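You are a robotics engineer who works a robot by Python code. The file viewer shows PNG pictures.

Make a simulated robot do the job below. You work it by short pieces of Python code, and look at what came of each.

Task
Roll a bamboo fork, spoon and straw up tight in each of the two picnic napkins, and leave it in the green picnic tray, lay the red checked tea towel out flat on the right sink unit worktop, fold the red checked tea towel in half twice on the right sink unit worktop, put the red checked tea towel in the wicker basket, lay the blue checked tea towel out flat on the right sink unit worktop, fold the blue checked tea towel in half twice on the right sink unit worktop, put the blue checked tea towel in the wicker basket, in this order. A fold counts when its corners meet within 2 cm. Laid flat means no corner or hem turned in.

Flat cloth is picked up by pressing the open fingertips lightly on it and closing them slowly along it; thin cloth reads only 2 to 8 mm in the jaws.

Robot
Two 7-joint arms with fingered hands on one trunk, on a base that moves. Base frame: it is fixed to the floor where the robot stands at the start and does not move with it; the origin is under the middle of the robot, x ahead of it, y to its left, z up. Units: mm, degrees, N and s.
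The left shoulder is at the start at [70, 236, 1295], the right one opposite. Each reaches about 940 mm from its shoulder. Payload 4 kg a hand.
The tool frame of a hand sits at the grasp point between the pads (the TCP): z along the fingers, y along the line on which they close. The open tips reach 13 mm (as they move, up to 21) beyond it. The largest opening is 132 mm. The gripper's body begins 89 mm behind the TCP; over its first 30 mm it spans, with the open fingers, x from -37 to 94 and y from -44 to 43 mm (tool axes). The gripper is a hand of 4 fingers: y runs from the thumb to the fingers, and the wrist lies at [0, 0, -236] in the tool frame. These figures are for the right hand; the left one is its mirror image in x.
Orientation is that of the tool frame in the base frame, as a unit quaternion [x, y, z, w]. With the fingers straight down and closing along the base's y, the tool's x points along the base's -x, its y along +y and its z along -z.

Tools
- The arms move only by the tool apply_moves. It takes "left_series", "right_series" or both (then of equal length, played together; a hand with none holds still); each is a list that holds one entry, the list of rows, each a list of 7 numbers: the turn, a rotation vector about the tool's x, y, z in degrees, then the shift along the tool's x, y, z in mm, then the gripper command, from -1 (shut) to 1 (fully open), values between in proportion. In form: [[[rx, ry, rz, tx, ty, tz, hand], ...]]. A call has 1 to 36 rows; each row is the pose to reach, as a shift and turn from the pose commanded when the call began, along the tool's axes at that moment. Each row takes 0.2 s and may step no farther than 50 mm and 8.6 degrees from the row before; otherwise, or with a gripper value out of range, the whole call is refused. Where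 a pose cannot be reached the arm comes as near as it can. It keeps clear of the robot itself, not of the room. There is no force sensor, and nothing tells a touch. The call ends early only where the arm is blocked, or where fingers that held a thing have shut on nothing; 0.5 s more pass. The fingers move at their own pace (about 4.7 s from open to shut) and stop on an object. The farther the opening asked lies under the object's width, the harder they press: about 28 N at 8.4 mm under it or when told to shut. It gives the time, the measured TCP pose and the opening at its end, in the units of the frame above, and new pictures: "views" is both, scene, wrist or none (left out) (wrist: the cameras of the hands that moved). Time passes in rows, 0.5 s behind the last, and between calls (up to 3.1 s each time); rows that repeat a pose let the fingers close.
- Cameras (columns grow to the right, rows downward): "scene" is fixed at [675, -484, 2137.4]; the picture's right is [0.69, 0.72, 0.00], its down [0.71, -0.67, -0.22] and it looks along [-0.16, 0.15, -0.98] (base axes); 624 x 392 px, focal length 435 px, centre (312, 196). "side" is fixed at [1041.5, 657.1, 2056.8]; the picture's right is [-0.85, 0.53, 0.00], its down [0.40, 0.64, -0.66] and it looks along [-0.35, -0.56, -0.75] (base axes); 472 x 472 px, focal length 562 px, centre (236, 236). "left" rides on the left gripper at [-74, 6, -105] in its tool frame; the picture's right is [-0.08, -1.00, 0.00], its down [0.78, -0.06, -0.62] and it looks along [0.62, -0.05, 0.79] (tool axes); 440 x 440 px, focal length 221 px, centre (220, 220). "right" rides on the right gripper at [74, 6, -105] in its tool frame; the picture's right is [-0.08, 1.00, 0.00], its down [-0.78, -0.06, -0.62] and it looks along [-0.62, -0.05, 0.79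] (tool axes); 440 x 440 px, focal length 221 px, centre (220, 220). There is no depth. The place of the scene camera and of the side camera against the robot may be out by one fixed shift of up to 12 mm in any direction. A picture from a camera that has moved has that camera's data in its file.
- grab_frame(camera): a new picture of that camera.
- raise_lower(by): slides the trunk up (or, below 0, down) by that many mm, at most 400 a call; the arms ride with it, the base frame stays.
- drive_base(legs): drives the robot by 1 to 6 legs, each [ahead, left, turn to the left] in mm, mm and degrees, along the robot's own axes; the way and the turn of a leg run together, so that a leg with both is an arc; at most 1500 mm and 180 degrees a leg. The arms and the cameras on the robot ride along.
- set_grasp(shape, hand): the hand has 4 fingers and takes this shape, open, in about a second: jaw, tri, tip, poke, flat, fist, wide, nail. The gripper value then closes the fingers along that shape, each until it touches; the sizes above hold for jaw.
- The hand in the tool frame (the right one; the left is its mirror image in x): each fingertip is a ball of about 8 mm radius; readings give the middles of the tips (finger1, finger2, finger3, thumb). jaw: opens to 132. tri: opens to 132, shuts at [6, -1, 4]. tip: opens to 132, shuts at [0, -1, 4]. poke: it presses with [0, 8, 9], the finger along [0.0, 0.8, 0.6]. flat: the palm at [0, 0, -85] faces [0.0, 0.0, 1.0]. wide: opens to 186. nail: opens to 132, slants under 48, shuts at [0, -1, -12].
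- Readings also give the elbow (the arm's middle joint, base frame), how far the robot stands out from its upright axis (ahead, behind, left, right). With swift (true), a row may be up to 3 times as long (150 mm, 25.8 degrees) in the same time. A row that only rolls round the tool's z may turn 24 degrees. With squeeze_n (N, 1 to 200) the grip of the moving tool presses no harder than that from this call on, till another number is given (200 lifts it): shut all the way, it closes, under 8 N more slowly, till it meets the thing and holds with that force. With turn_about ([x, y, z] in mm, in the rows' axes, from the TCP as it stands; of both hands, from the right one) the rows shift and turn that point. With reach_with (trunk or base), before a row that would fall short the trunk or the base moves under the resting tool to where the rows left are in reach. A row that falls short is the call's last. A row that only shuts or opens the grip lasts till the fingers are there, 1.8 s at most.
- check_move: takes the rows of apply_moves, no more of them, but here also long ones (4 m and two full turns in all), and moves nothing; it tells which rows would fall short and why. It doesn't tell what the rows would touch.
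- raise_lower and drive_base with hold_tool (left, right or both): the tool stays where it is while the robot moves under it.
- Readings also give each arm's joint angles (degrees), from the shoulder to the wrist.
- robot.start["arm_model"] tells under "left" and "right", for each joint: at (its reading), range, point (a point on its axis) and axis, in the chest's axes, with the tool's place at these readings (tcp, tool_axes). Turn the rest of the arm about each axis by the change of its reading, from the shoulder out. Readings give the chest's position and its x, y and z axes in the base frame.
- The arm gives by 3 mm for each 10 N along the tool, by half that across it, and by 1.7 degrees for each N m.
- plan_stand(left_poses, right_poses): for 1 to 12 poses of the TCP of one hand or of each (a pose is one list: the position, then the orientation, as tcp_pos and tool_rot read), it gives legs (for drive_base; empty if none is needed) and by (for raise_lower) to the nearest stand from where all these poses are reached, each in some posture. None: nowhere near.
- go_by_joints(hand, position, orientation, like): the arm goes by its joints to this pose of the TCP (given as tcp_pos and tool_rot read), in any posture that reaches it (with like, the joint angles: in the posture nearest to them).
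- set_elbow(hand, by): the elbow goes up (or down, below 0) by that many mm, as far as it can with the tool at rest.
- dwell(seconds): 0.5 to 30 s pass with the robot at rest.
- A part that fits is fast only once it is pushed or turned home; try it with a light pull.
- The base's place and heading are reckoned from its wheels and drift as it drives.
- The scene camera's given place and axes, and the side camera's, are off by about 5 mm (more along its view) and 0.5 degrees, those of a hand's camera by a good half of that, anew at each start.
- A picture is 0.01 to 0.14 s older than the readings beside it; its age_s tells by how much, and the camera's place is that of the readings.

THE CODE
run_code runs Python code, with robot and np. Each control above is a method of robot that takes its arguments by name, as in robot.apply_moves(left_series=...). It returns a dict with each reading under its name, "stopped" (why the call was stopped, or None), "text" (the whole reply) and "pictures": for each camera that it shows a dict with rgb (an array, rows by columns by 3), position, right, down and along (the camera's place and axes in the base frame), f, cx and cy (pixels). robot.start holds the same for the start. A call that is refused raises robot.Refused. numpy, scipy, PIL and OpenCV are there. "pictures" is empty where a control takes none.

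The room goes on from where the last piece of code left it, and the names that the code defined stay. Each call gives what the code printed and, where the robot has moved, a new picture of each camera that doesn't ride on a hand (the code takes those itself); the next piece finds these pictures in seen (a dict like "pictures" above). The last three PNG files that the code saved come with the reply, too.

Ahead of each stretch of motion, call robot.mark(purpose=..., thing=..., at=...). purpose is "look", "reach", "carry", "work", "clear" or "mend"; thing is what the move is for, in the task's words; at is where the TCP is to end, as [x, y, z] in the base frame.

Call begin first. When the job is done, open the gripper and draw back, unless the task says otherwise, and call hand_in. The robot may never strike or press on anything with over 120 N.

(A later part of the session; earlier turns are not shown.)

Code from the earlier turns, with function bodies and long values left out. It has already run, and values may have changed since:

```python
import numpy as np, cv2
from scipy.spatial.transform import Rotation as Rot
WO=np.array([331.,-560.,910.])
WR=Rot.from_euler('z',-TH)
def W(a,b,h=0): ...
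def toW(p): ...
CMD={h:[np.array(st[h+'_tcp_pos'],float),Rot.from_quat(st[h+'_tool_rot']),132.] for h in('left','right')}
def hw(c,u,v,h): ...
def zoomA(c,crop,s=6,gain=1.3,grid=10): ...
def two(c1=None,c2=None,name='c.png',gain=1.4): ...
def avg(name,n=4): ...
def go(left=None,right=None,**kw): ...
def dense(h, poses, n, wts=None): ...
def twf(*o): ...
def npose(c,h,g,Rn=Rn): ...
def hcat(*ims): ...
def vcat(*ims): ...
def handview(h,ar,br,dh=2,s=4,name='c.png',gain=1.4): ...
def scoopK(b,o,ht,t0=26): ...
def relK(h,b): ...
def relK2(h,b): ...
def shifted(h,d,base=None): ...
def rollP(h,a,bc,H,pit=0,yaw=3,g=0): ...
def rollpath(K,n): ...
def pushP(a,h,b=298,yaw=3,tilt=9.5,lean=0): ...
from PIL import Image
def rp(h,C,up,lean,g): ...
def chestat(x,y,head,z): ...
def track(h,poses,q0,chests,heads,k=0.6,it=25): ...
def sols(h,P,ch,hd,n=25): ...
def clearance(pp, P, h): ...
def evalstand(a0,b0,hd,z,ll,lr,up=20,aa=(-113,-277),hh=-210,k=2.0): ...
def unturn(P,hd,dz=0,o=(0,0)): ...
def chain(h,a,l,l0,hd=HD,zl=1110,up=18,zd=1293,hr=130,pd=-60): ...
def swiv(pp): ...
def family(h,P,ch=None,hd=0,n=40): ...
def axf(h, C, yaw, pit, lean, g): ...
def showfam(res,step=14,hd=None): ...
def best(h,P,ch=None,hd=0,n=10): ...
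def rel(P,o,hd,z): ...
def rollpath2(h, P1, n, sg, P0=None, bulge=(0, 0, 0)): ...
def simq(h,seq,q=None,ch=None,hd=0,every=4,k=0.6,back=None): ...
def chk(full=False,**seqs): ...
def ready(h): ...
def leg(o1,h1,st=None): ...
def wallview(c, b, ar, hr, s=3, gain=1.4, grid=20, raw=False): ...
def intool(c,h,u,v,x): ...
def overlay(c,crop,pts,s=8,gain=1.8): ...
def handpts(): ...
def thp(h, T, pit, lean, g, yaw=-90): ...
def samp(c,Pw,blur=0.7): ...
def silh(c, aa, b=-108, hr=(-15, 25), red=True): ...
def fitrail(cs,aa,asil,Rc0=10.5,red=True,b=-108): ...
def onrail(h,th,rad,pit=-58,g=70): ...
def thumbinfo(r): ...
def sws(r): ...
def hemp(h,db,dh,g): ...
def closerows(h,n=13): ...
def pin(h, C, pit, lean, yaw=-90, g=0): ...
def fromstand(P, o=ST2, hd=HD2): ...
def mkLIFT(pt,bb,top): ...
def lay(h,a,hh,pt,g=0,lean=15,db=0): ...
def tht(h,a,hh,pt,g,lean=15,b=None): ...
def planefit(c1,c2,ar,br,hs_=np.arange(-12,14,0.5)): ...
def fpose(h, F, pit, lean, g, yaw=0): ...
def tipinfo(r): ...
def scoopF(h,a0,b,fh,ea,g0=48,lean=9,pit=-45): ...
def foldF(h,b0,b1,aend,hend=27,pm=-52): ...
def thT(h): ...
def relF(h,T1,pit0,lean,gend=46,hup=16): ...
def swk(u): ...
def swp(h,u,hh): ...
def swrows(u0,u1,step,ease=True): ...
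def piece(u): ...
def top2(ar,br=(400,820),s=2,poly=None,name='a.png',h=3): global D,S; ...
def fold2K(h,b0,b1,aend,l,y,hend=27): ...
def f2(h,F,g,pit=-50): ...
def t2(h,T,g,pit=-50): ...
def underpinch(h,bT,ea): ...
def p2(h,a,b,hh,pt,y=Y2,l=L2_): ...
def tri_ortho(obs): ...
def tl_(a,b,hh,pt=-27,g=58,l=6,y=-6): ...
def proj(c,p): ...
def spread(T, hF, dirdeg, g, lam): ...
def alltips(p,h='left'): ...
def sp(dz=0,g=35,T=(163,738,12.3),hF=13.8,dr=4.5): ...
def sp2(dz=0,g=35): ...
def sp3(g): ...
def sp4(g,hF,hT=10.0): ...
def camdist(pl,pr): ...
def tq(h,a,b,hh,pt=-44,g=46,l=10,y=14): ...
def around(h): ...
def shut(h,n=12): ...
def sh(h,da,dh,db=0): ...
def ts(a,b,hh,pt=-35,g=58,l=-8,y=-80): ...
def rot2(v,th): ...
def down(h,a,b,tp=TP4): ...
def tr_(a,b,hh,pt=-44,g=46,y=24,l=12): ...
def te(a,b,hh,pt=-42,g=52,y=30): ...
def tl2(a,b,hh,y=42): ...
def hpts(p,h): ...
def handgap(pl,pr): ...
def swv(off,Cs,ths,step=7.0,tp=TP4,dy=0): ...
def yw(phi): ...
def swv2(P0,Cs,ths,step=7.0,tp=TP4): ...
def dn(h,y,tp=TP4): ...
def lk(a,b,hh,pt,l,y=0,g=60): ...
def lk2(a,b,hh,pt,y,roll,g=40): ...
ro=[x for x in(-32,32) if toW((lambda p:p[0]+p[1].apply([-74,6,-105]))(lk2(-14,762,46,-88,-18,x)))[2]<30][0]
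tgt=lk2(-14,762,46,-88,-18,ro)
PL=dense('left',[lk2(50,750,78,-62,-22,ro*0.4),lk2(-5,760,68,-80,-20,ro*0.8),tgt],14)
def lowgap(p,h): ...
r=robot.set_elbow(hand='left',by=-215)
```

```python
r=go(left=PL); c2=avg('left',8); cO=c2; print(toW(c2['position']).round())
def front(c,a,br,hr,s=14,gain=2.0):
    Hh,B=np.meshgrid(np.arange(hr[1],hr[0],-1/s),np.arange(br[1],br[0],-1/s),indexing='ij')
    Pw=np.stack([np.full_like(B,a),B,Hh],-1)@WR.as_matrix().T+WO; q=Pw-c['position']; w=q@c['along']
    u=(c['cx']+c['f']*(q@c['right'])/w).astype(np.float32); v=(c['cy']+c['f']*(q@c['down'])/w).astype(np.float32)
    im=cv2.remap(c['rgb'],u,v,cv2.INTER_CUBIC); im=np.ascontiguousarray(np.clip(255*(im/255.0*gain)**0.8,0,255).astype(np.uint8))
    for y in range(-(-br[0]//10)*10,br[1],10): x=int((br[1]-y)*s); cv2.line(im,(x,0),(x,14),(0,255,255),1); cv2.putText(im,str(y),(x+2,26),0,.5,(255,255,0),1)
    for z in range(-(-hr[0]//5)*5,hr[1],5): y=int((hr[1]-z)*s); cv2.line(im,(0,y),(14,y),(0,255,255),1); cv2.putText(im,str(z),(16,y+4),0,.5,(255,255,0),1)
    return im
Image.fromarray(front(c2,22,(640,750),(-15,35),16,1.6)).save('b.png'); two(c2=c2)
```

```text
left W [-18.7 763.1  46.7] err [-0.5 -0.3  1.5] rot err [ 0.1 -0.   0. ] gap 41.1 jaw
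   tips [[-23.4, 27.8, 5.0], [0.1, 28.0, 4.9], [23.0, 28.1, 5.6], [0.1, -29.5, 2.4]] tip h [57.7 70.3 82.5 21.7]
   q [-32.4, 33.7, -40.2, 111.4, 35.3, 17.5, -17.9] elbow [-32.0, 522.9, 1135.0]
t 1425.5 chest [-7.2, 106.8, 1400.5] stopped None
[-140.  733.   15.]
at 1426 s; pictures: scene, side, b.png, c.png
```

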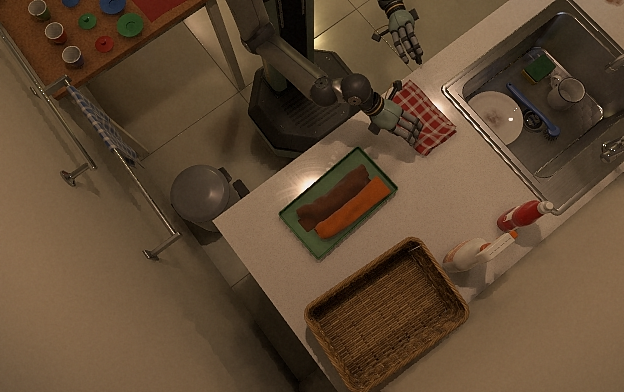

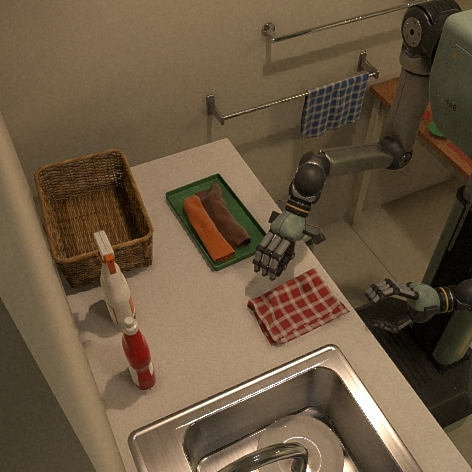

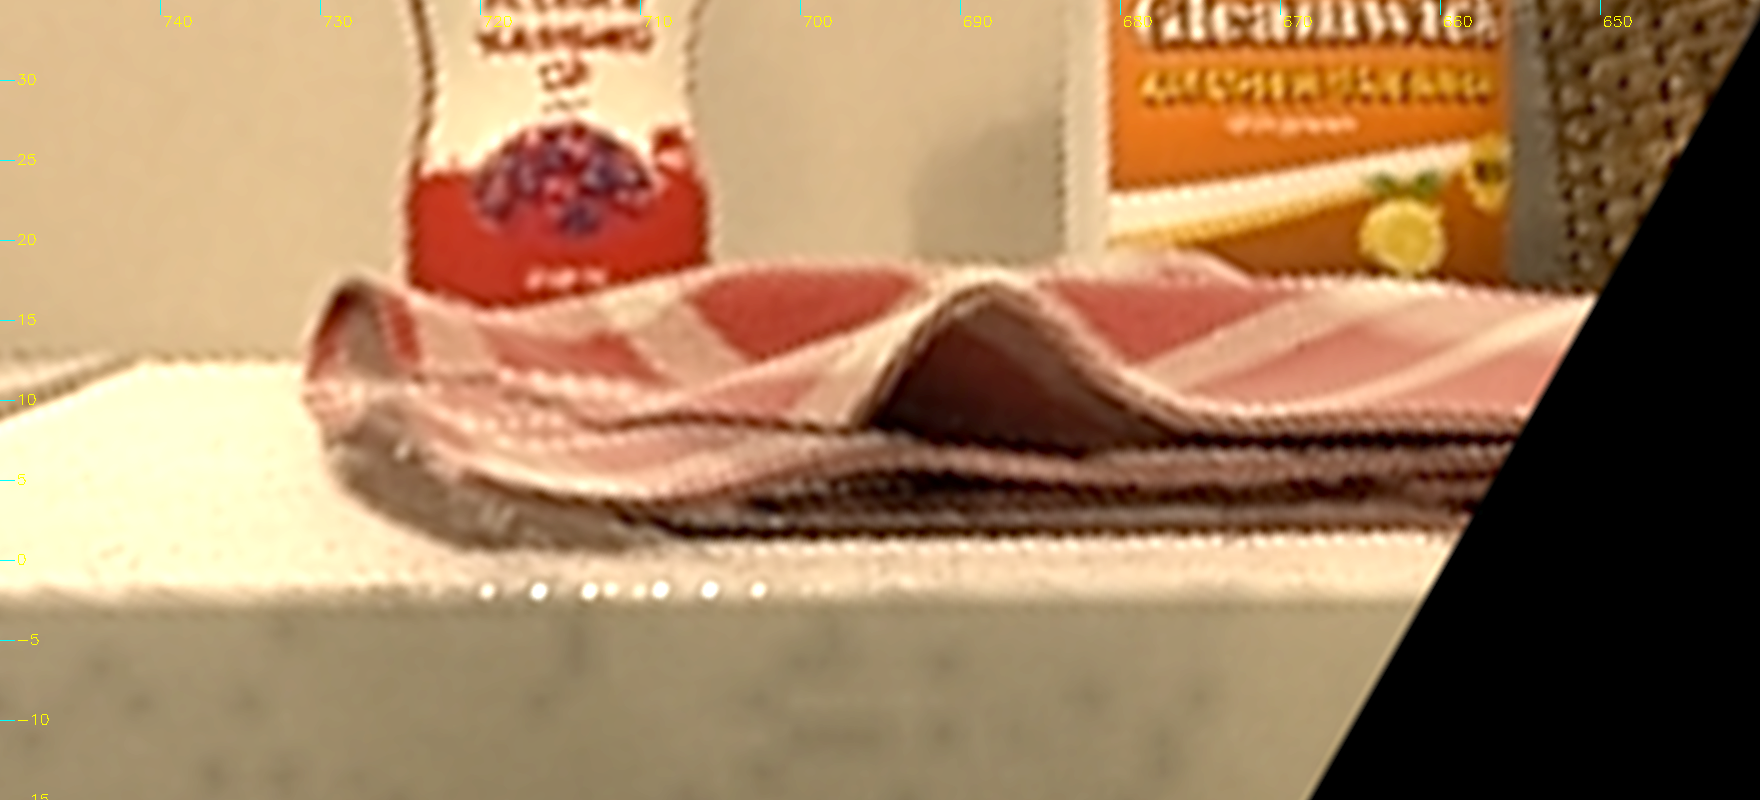

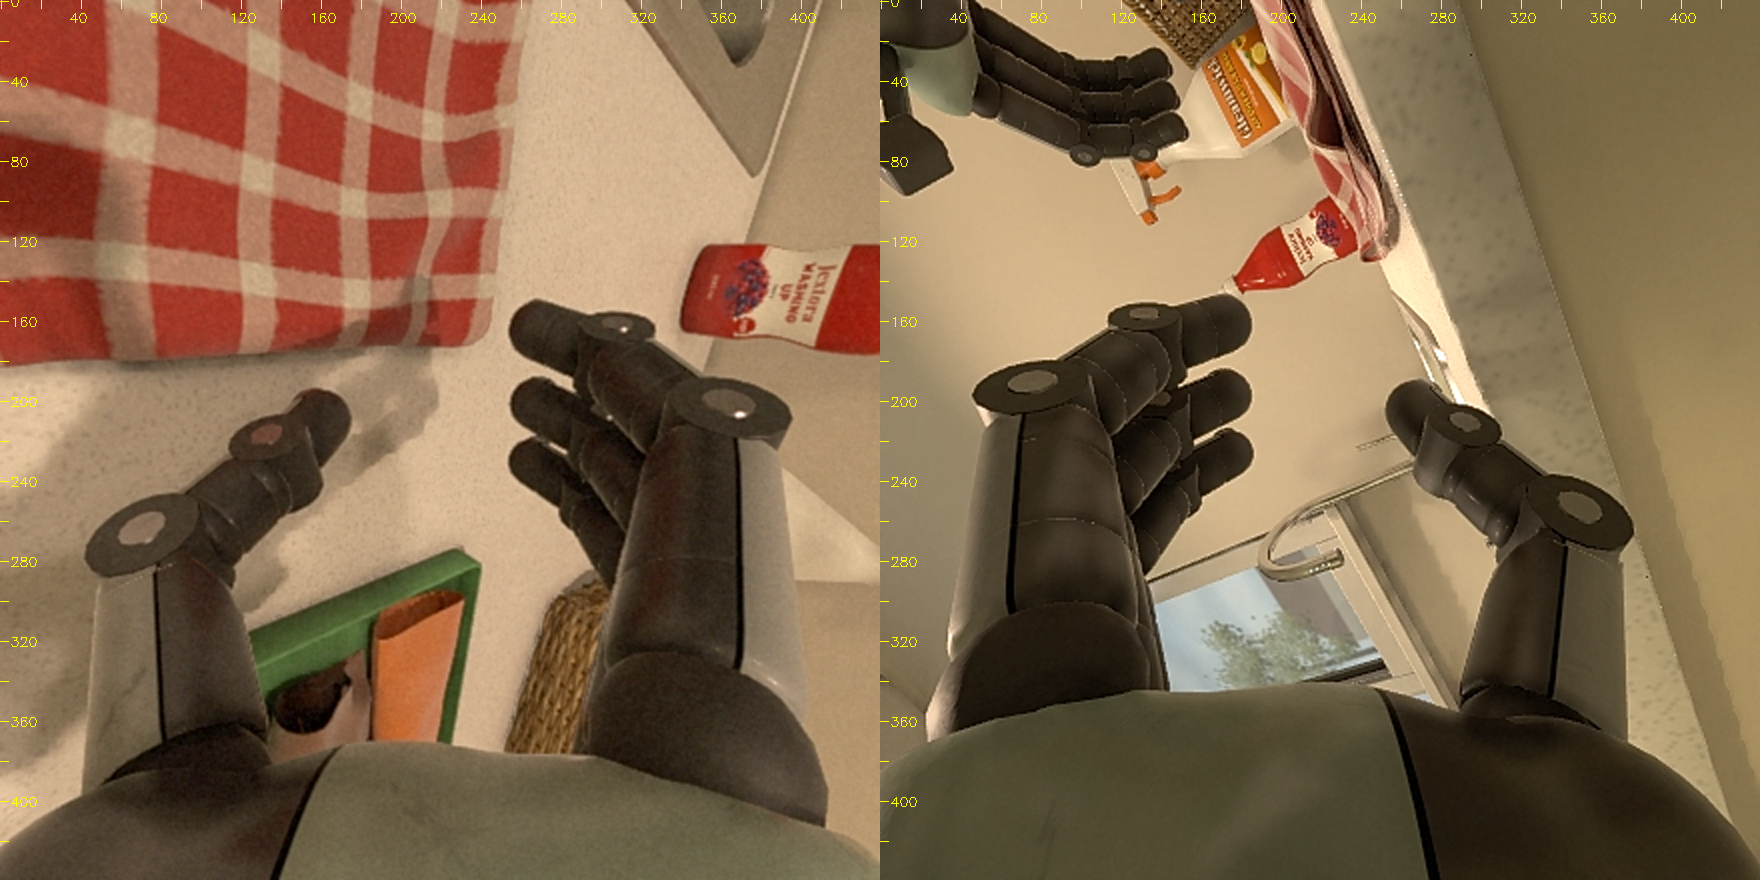

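```python
top2((0,130),(640,760),s=7,h=7)
Image.fromarray(zoomA(cO,(200,40,280,140),14,2.0,10)).save('b.png')
```

```text
at 1426 s; pictures: a.png, b.png
```

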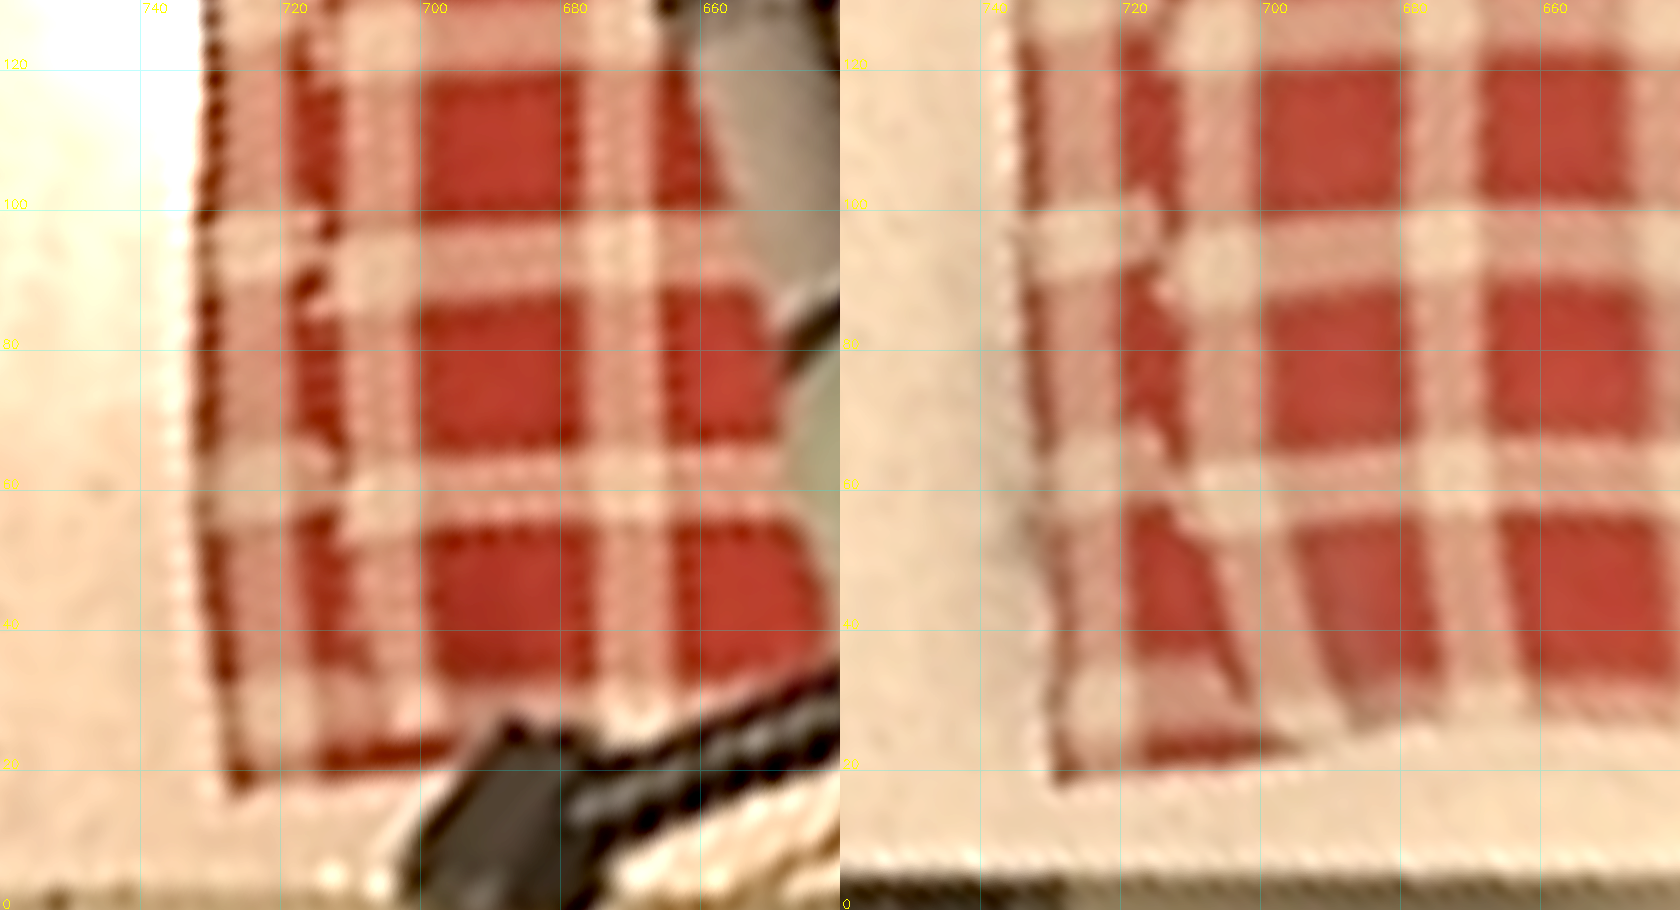

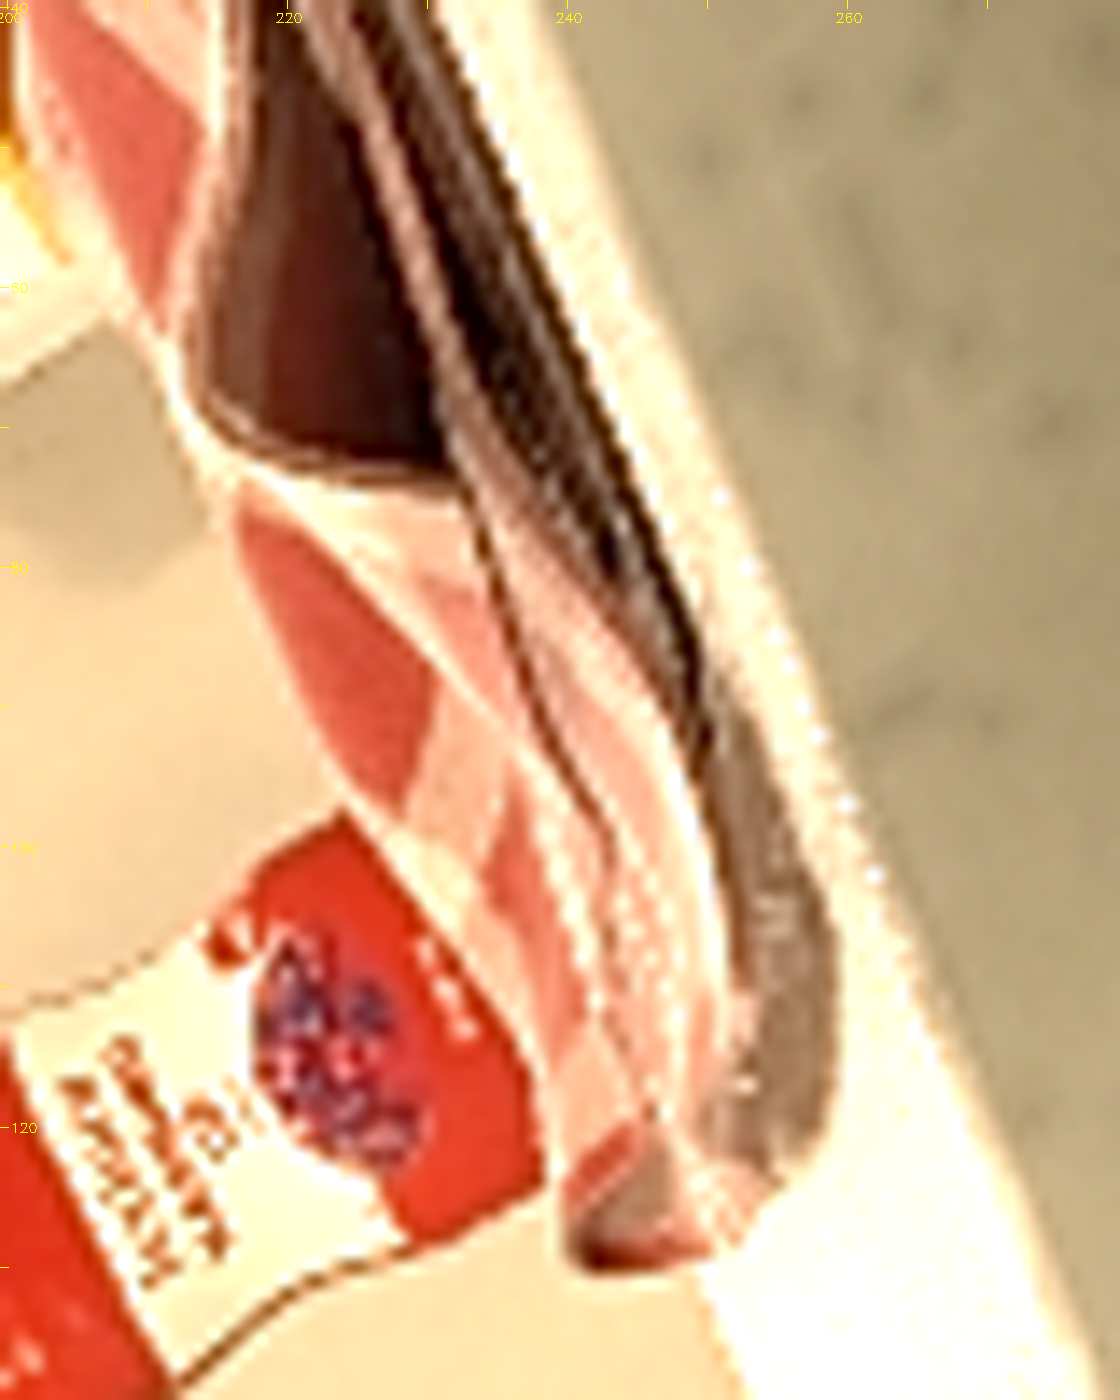

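```python
robot.mark(purpose='mend',thing='red checked tea towel',at=list(W(7,672,12)))
def tl3(a,b,hh,pt=-44,g=46,y=10,l=10): return tq('left',a,b,hh,pt,g,l,y)
PL=dense('left',[lk2(0,745,66,-76,-16,22),tl3(45,690,42,-52),tl3(58,672,24)],13)+[tl3(58,672,hh) for hh in(17,12.5,10.3)]+[tl3(a,672,10.3) for a in(55,50,43,36,29,22,15,10,7)]
PR=dense('right',[tq('right',150,535,62,y=24)],8); PR+=[PR[-1]]*(len(PL)-len(PR))
print([handgap(a,b) for a,b in zip(PL,PR)],[lowgap(p,'left') for p in PL[:13]])
print(toW(PR[-1][0]+PR[-1][1].apply([0,-55,-40])).round(),alltips(PR[-1],'right'))
```

```text
[145, 140, 134, 130, 123, 116, 108, 100, 89, 82, 76, 72, 65, 68, 70, 71, 73, 76, 77, 78, 80, 82, 84, 86, 87] [18, 23, 25, 26, 24, 22, 21, 21, 23, 26, 27, 21, 14]
[111. 509.  78.] [[180.9, 573.7, 108.6], [192.6, 554.2, 105.7], [204.4, 534.6, 102.9], [150.0, 535.0, 62.0]]
at 1426 s; pictures: none, as the robot has not moved
```

```python
gp=[handgap(a,CMD['right']) for a in PL]; print(gp)
if min(gp)>=18: r=go(left=PL)
else: r=go(PL,PR)
c2=avg('left',3); cP=c2; two(c2=c2); top2((-60,200),(500,790),s=3,h=6)
```

```text
[140, 130, 119, 108, 95, 81, 66, 54, 43, 37, 33, 27, 27, 30, 33, 34, 34, 33, 33, 33, 35, 36, 39, 41, 42]
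left W [ 27.4 668.4  38.7] err [-0.4 -0.6  2.6] rot err [-0.1  0.  -0.1] gap 46.2 jaw
   tips [[-23.2, 29.8, 5.0], [-0.3, 30.2, 4.9], [23.2, 29.3, 4.6], [0.6, -31.9, 3.3]] tip h [58.8 56.3 52.9 14.1]
   q [-15.1, 21.0, -39.8, 126.4, 19.1, -57.6, 12.6] elbow [36.9, 444.9, 1074.9]
t 1430.8 chest [-7.1, 106.4, 1401.3] stopped None
at 1431 s; pictures: scene, side, c.png, a.png
```

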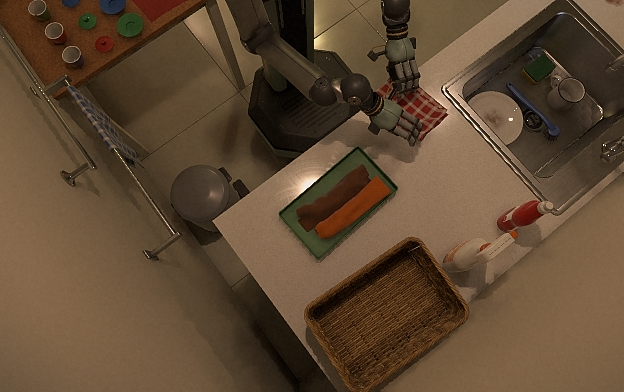

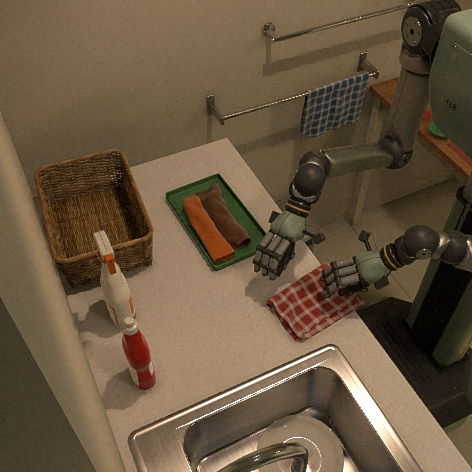

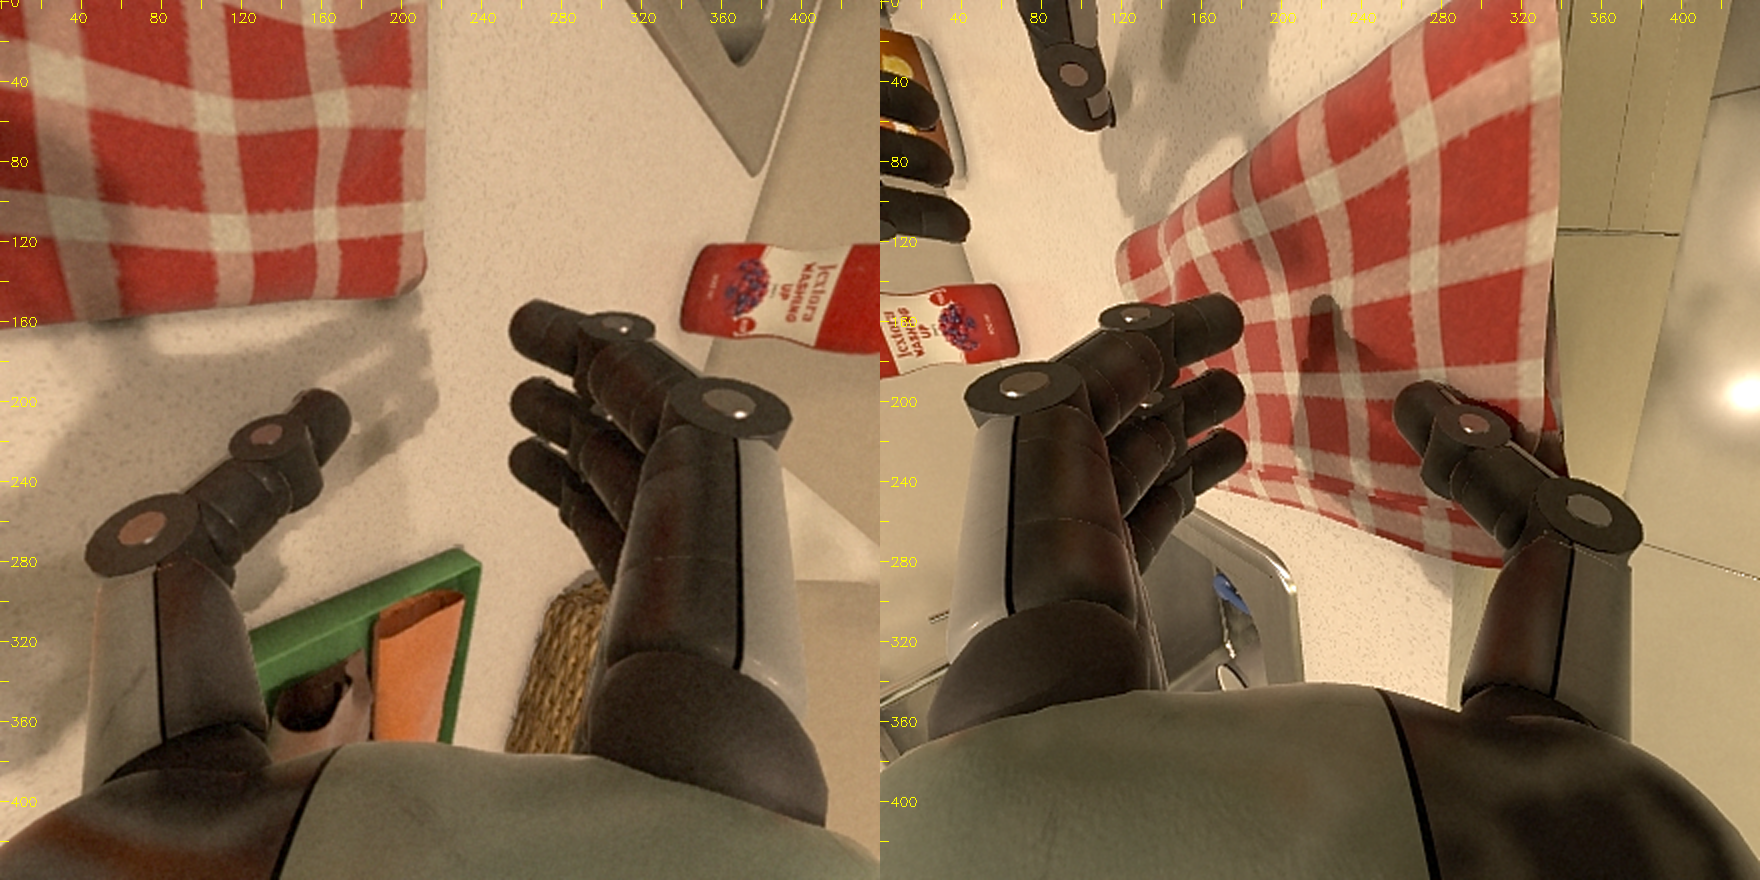

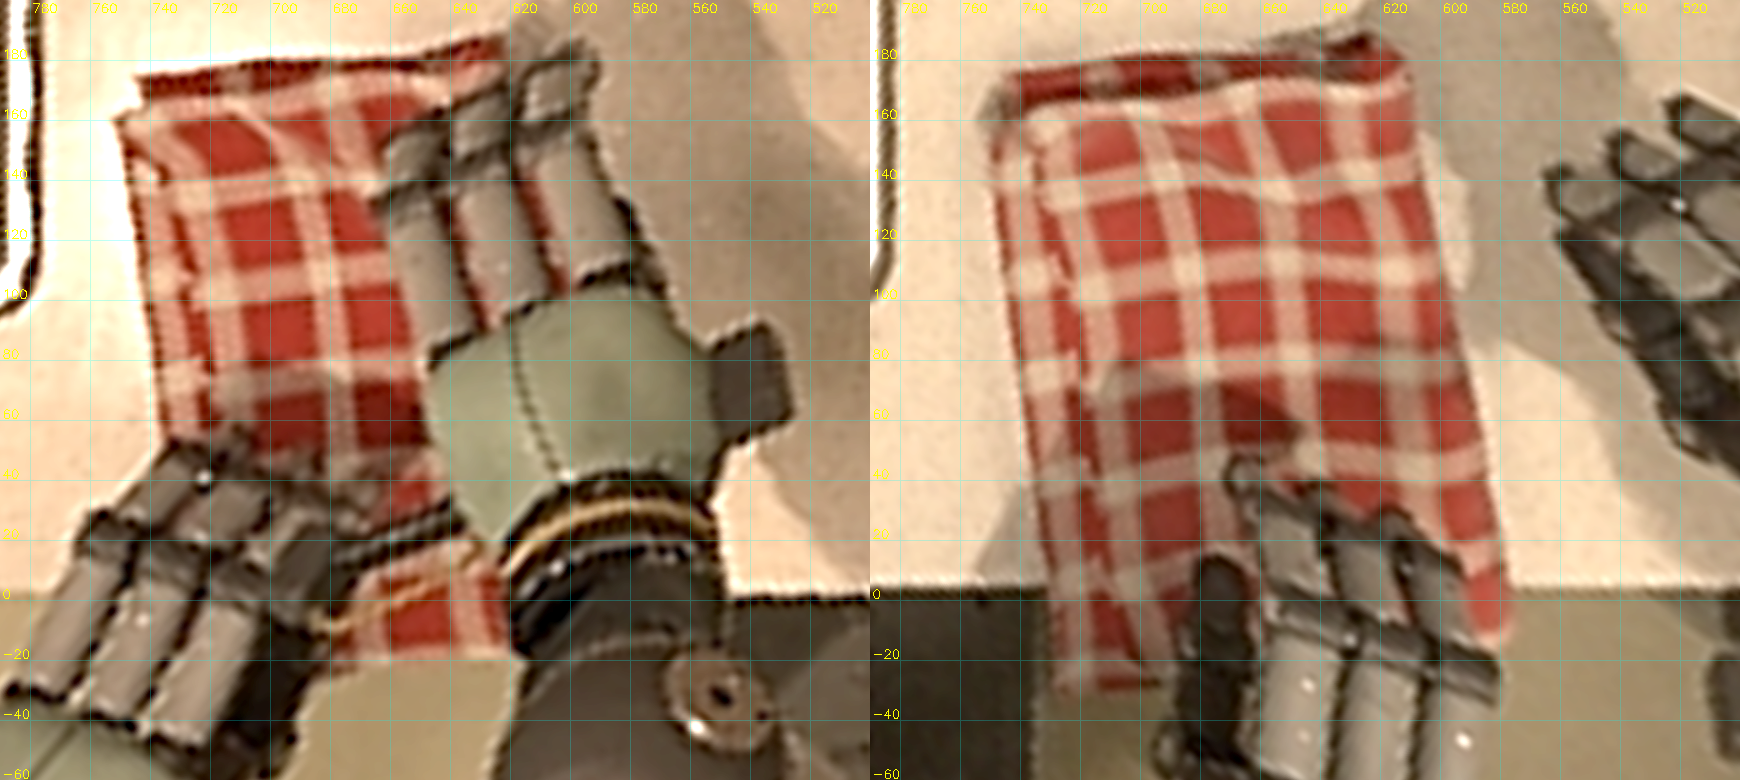

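```python
def tl4(a,b,hh,pt=-52,g=56,y=0,l=8): return tq('left',a,b,hh,pt,g,l,y)
PL=dense('left',[tl4(5,673,26,-45,48,9,10),tl4(-20,683,34,-49,53,4),tl4(-40,690,24),tl4(-42,690,13)],9)
print([handgap(a,CMD['right']) for a in PL])
r=go(left=PL); c2=avg('left',4); cQ=c2
Image.fromarray(zoomA(c2,(200,120,330,270),9,1.7)).save('b.png')
```

```text
[38, 35, 34, 38, 45, 55, 64, 69, 73]
left W [-22.5 690.   46.4] err [-0.8 -0.5  1. ] rot err [ 0.1 -0.  -0. ] gap 55.0 jaw
   tips [[-22.5, 36.1, 5.0], [-0.3, 35.4, 5.1], [22.5, 35.5, 5.4], [0.0, -37.1, 4.5]] tip h [73.7 71.2 69.1 14.5]
   q [-22.6, 19.8, -53.9, 128.8, 55.6, -38.1, -9.3] elbow [-13.0, 437.9, 1085.1]
t 1433.4 chest [-7.2, 106.4, 1401.1] stopped None
at 1433 s; pictures: scene, side, b.png
```

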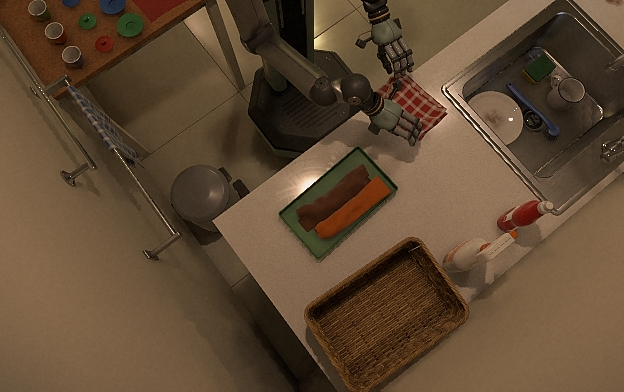

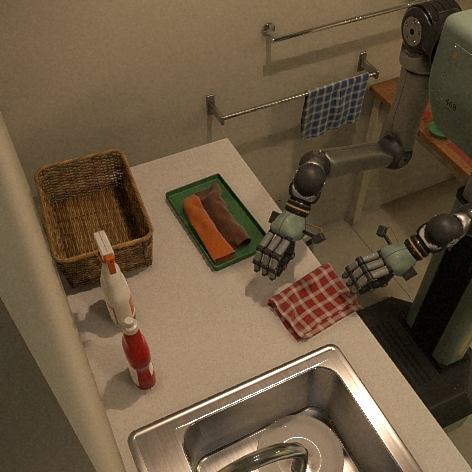

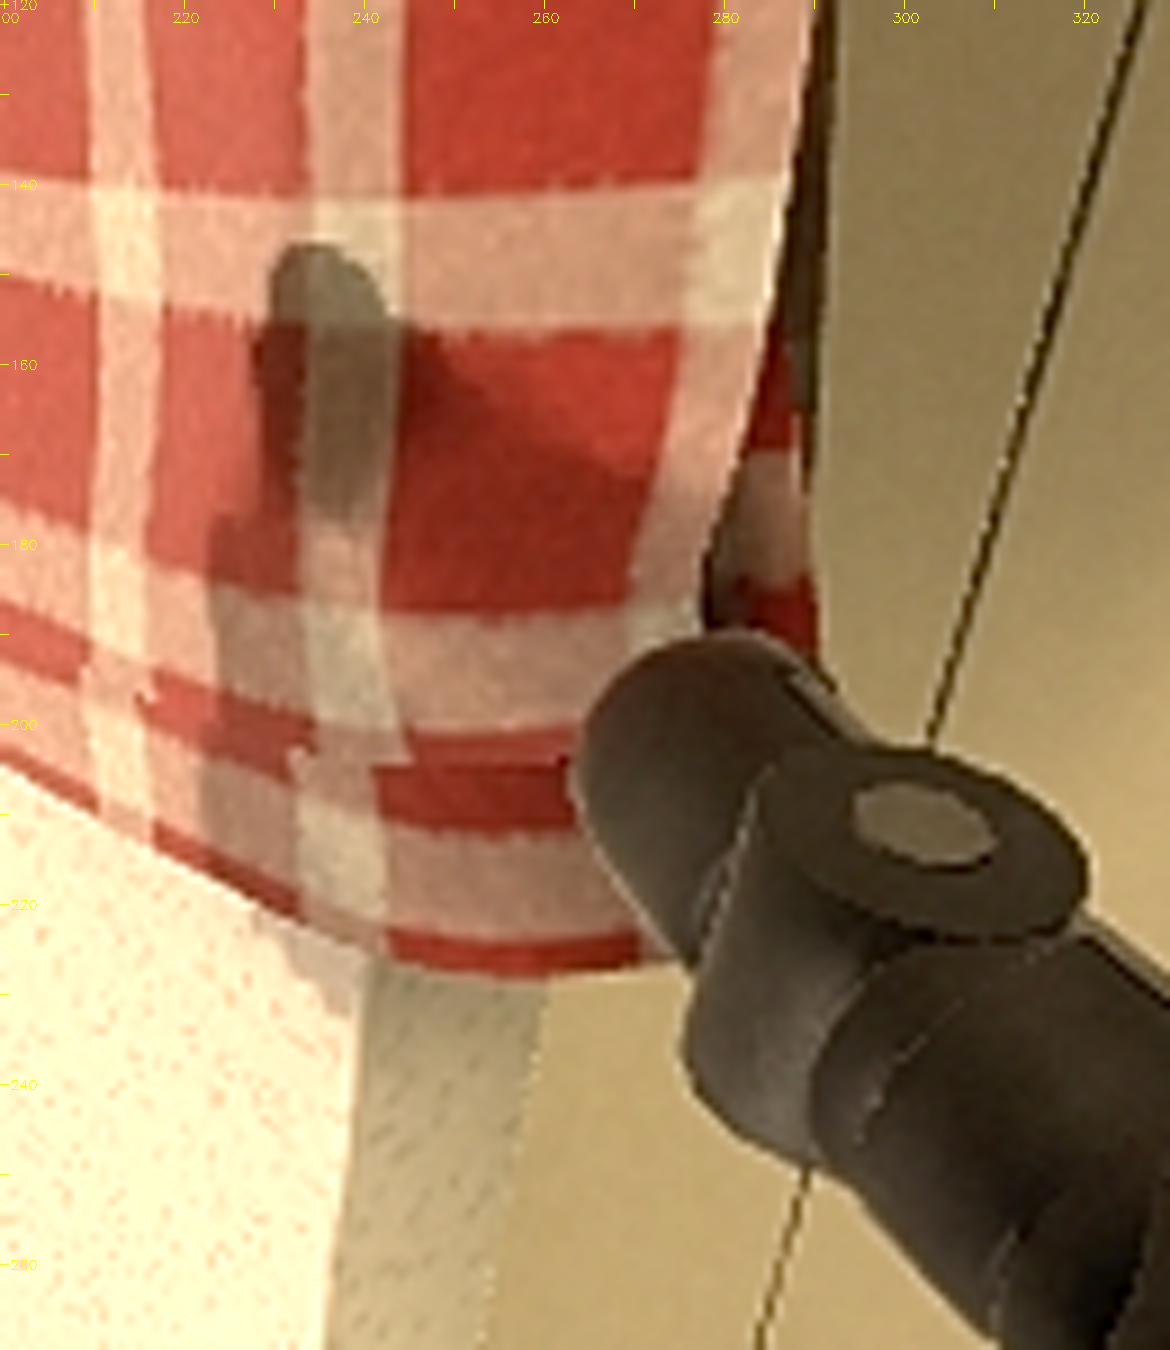

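```python
Image.fromarray(zoomA(cP,(280,150,370,260),10,2.0)).save('b.png')
print(twf((cP,331.5,198),(cQ,284.7,155.5)),twf((cP,341,214),(cQ,289,169.5)),twf((cP,271,198),(cQ,244,155.5)))
for nm,(u,v) in dict(crest=(277.5,187),Chem=(290.3,186),Chem2=(289,169.5),Dh=(284.7,155.5)).items():
    print(nm,[hw(cQ,u,v,h)[:2].tolist() for h in(-15,-8,0,7,14)])
print('thumb',hw(cQ,277.5,204,14.5),toW(cQ['position']).round())
```

```text
(array([-16.2, 666.9, -15.5]), [0.8, 0.8]) (array([-23.2, 675. , -13.6]), [1.1, 1.1]) (array([ 30.7, 677.4, -23.6]), [0.6, 0.6])
crest [[-16.5, 689.5], [-21.2, 686.5], [-26.7, 683.0], [-31.5, 680.0], [-36.3, 677.0]]
Chem [[-26.8, 685.0], [-31.1, 682.3], [-35.9, 679.1], [-40.2, 676.3], [-44.4, 673.5]]
Chem2 [[-22.7, 674.2], [-27.1, 672.0], [-32.2, 669.5], [-36.7, 667.2], [-41.2, 665.0]]
Dh [[-16.7, 665.9], [-21.5, 664.1], [-26.9, 662.1], [-31.7, 660.3], [-36.5, 658.5]]
thumb [-39.2 686.8  14.5] [-109.  631.  120.]
at 1433 s; pictures: b.png
```

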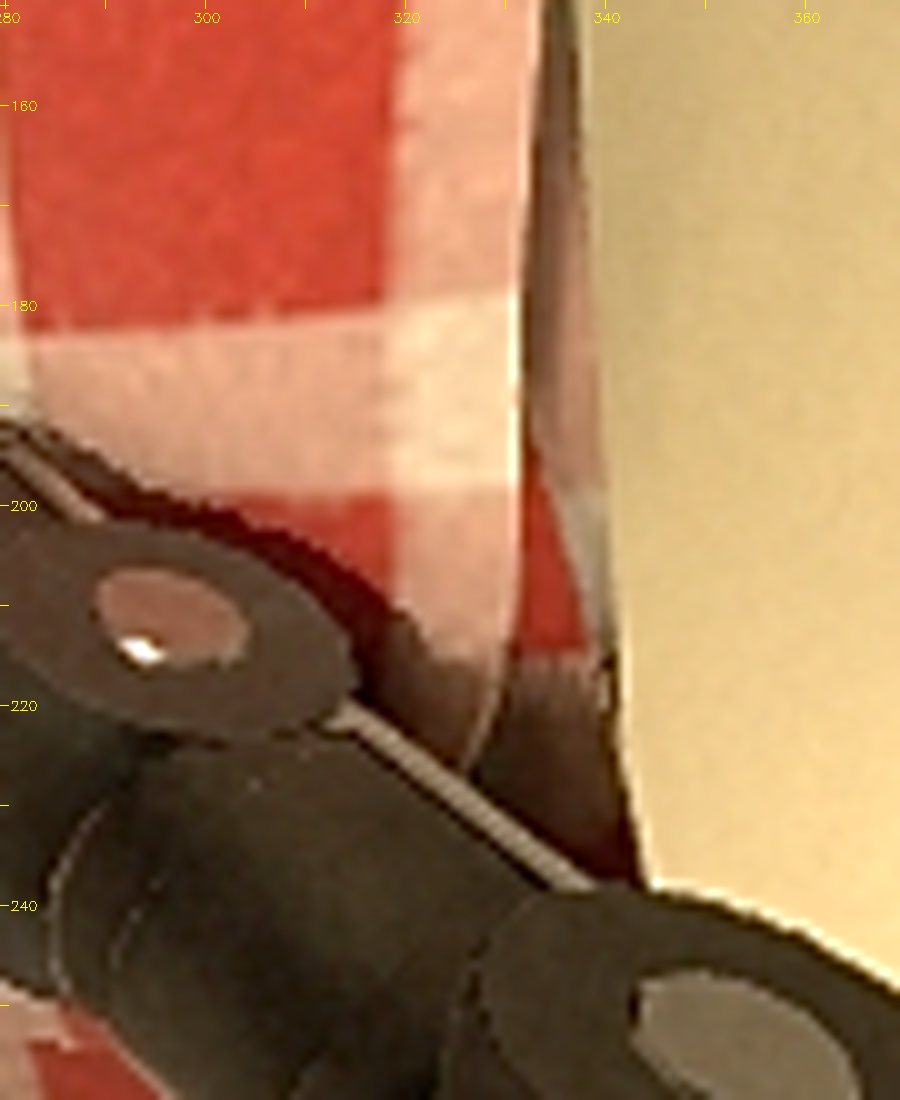

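```python
print('edge',hw(cQ,240,227,0),hw(cQ,235.5,269,0))
print([hw(cQ,u,153,8)[:2].tolist() for u in(210.5,217,234,244.5,276,285)])
P1=hw(cQ,244.5,155,8)
for nm,(u,v),P_,L in [('hemstripe',(275.5,155.5),P1,23.6),('hem',(284.7,155.5),P1,30.6),('crestsq',(269.5,186.5),hw(cQ,241.5,187.5,11),23.6)]:
    print(nm,[(h,hw(cQ,u,v,h)[:2].tolist(),round(float(np.linalg.norm(hw(cQ,u,v,h)-P_)),1)) for h in(-12,-8,-4,0,4,8,12)])
top2((-60,40),(660,750),s=8,h=0)
```

```text
edge [  1.9 729.8   0. ] [  0.  776.3   0. ]
[[38.6, 674.9], [30.1, 672.9], [10.5, 668.4], [0.0, 666.0], [-26.0, 660.1], [-32.2, 658.6]]
hemstripe [(-12, [-11.2, 666.9], 22.8), (-8, [-14.2, 665.8], 21.3), (-4, [-17.1, 664.8], 20.9), (0, [-20.1, 663.7], 21.7), (4, [-23.0, 662.6], 23.6), (8, [-26.0, 661.5], 26.4), (12, [-29.0, 660.5], 29.9)]
hem [(-12, [-18.8, 665.1], 27.4), (-8, [-21.5, 664.1], 26.8), (-4, [-24.2, 663.1], 27.2), (0, [-26.9, 662.1], 28.4), (4, [-29.7, 661.0], 30.4), (8, [-32.4, 660.0], 33.0), (12, [-35.1, 659.0], 36.1)]
crestsq [(-12, [-11.4, 690.3], 24.1), (-8, [-14.3, 688.5], 21.5), (-4, [-17.3, 686.8], 20.0), (0, [-20.2, 685.0], 19.8), (4, [-23.2, 683.2], 21.1), (8, [-26.1, 681.4], 23.4), (12, [-29.1, 679.6], 26.6)]
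at 1433 s; pictures: a.png
```

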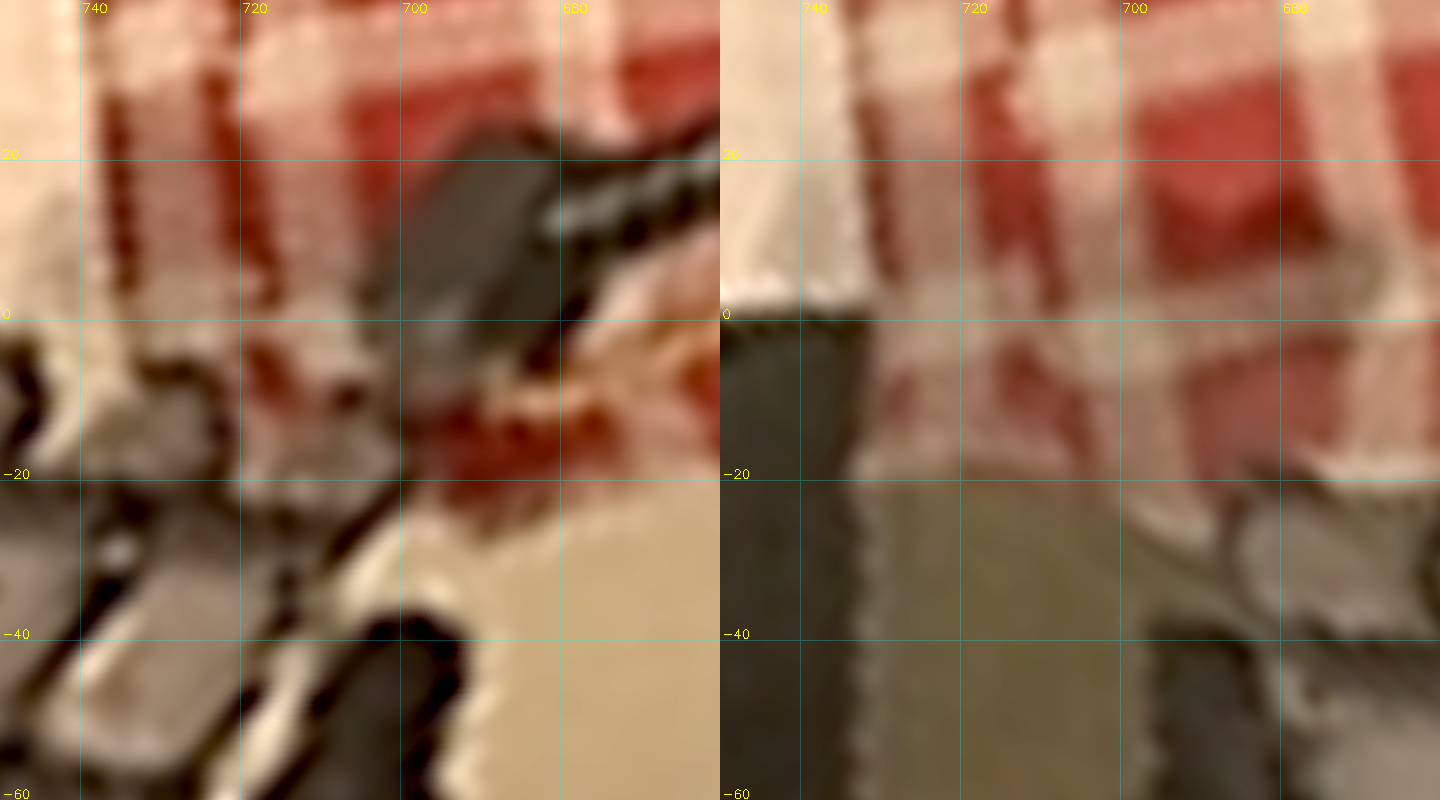

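```python
PL=dense('left',[tl4(-44,688,2,-56),tl4(-43,687,-8,-60)],4)
r=go(left=PL); c2=avg('left',4); cR=c2
Image.fromarray(zoomA(c2,(200,120,330,270),9,1.9)).save('b.png')
```

```text
left W [-28.2 686.7  28. ] err [-0.8 -0.8  1.1] rot err [-0.   0.  -0.2] gap 55.0 jaw
   tips [[-22.5, 36.1, 5.0], [-0.3, 35.4, 5.1], [22.5, 35.5, 5.4], [0.0, -37.1, 4.5]] tip h [58.4 56.1 54.4 -6.3]
   q [-24.0, 22.2, -56.2, 122.0, 53.1, -23.5, -1.7] elbow [-18.0, 452.0, 1092.2]
t 1434.5 chest [-7.3, 106.5, 1401.1] stopped None
at 1435 s; pictures: scene, side, b.png
```

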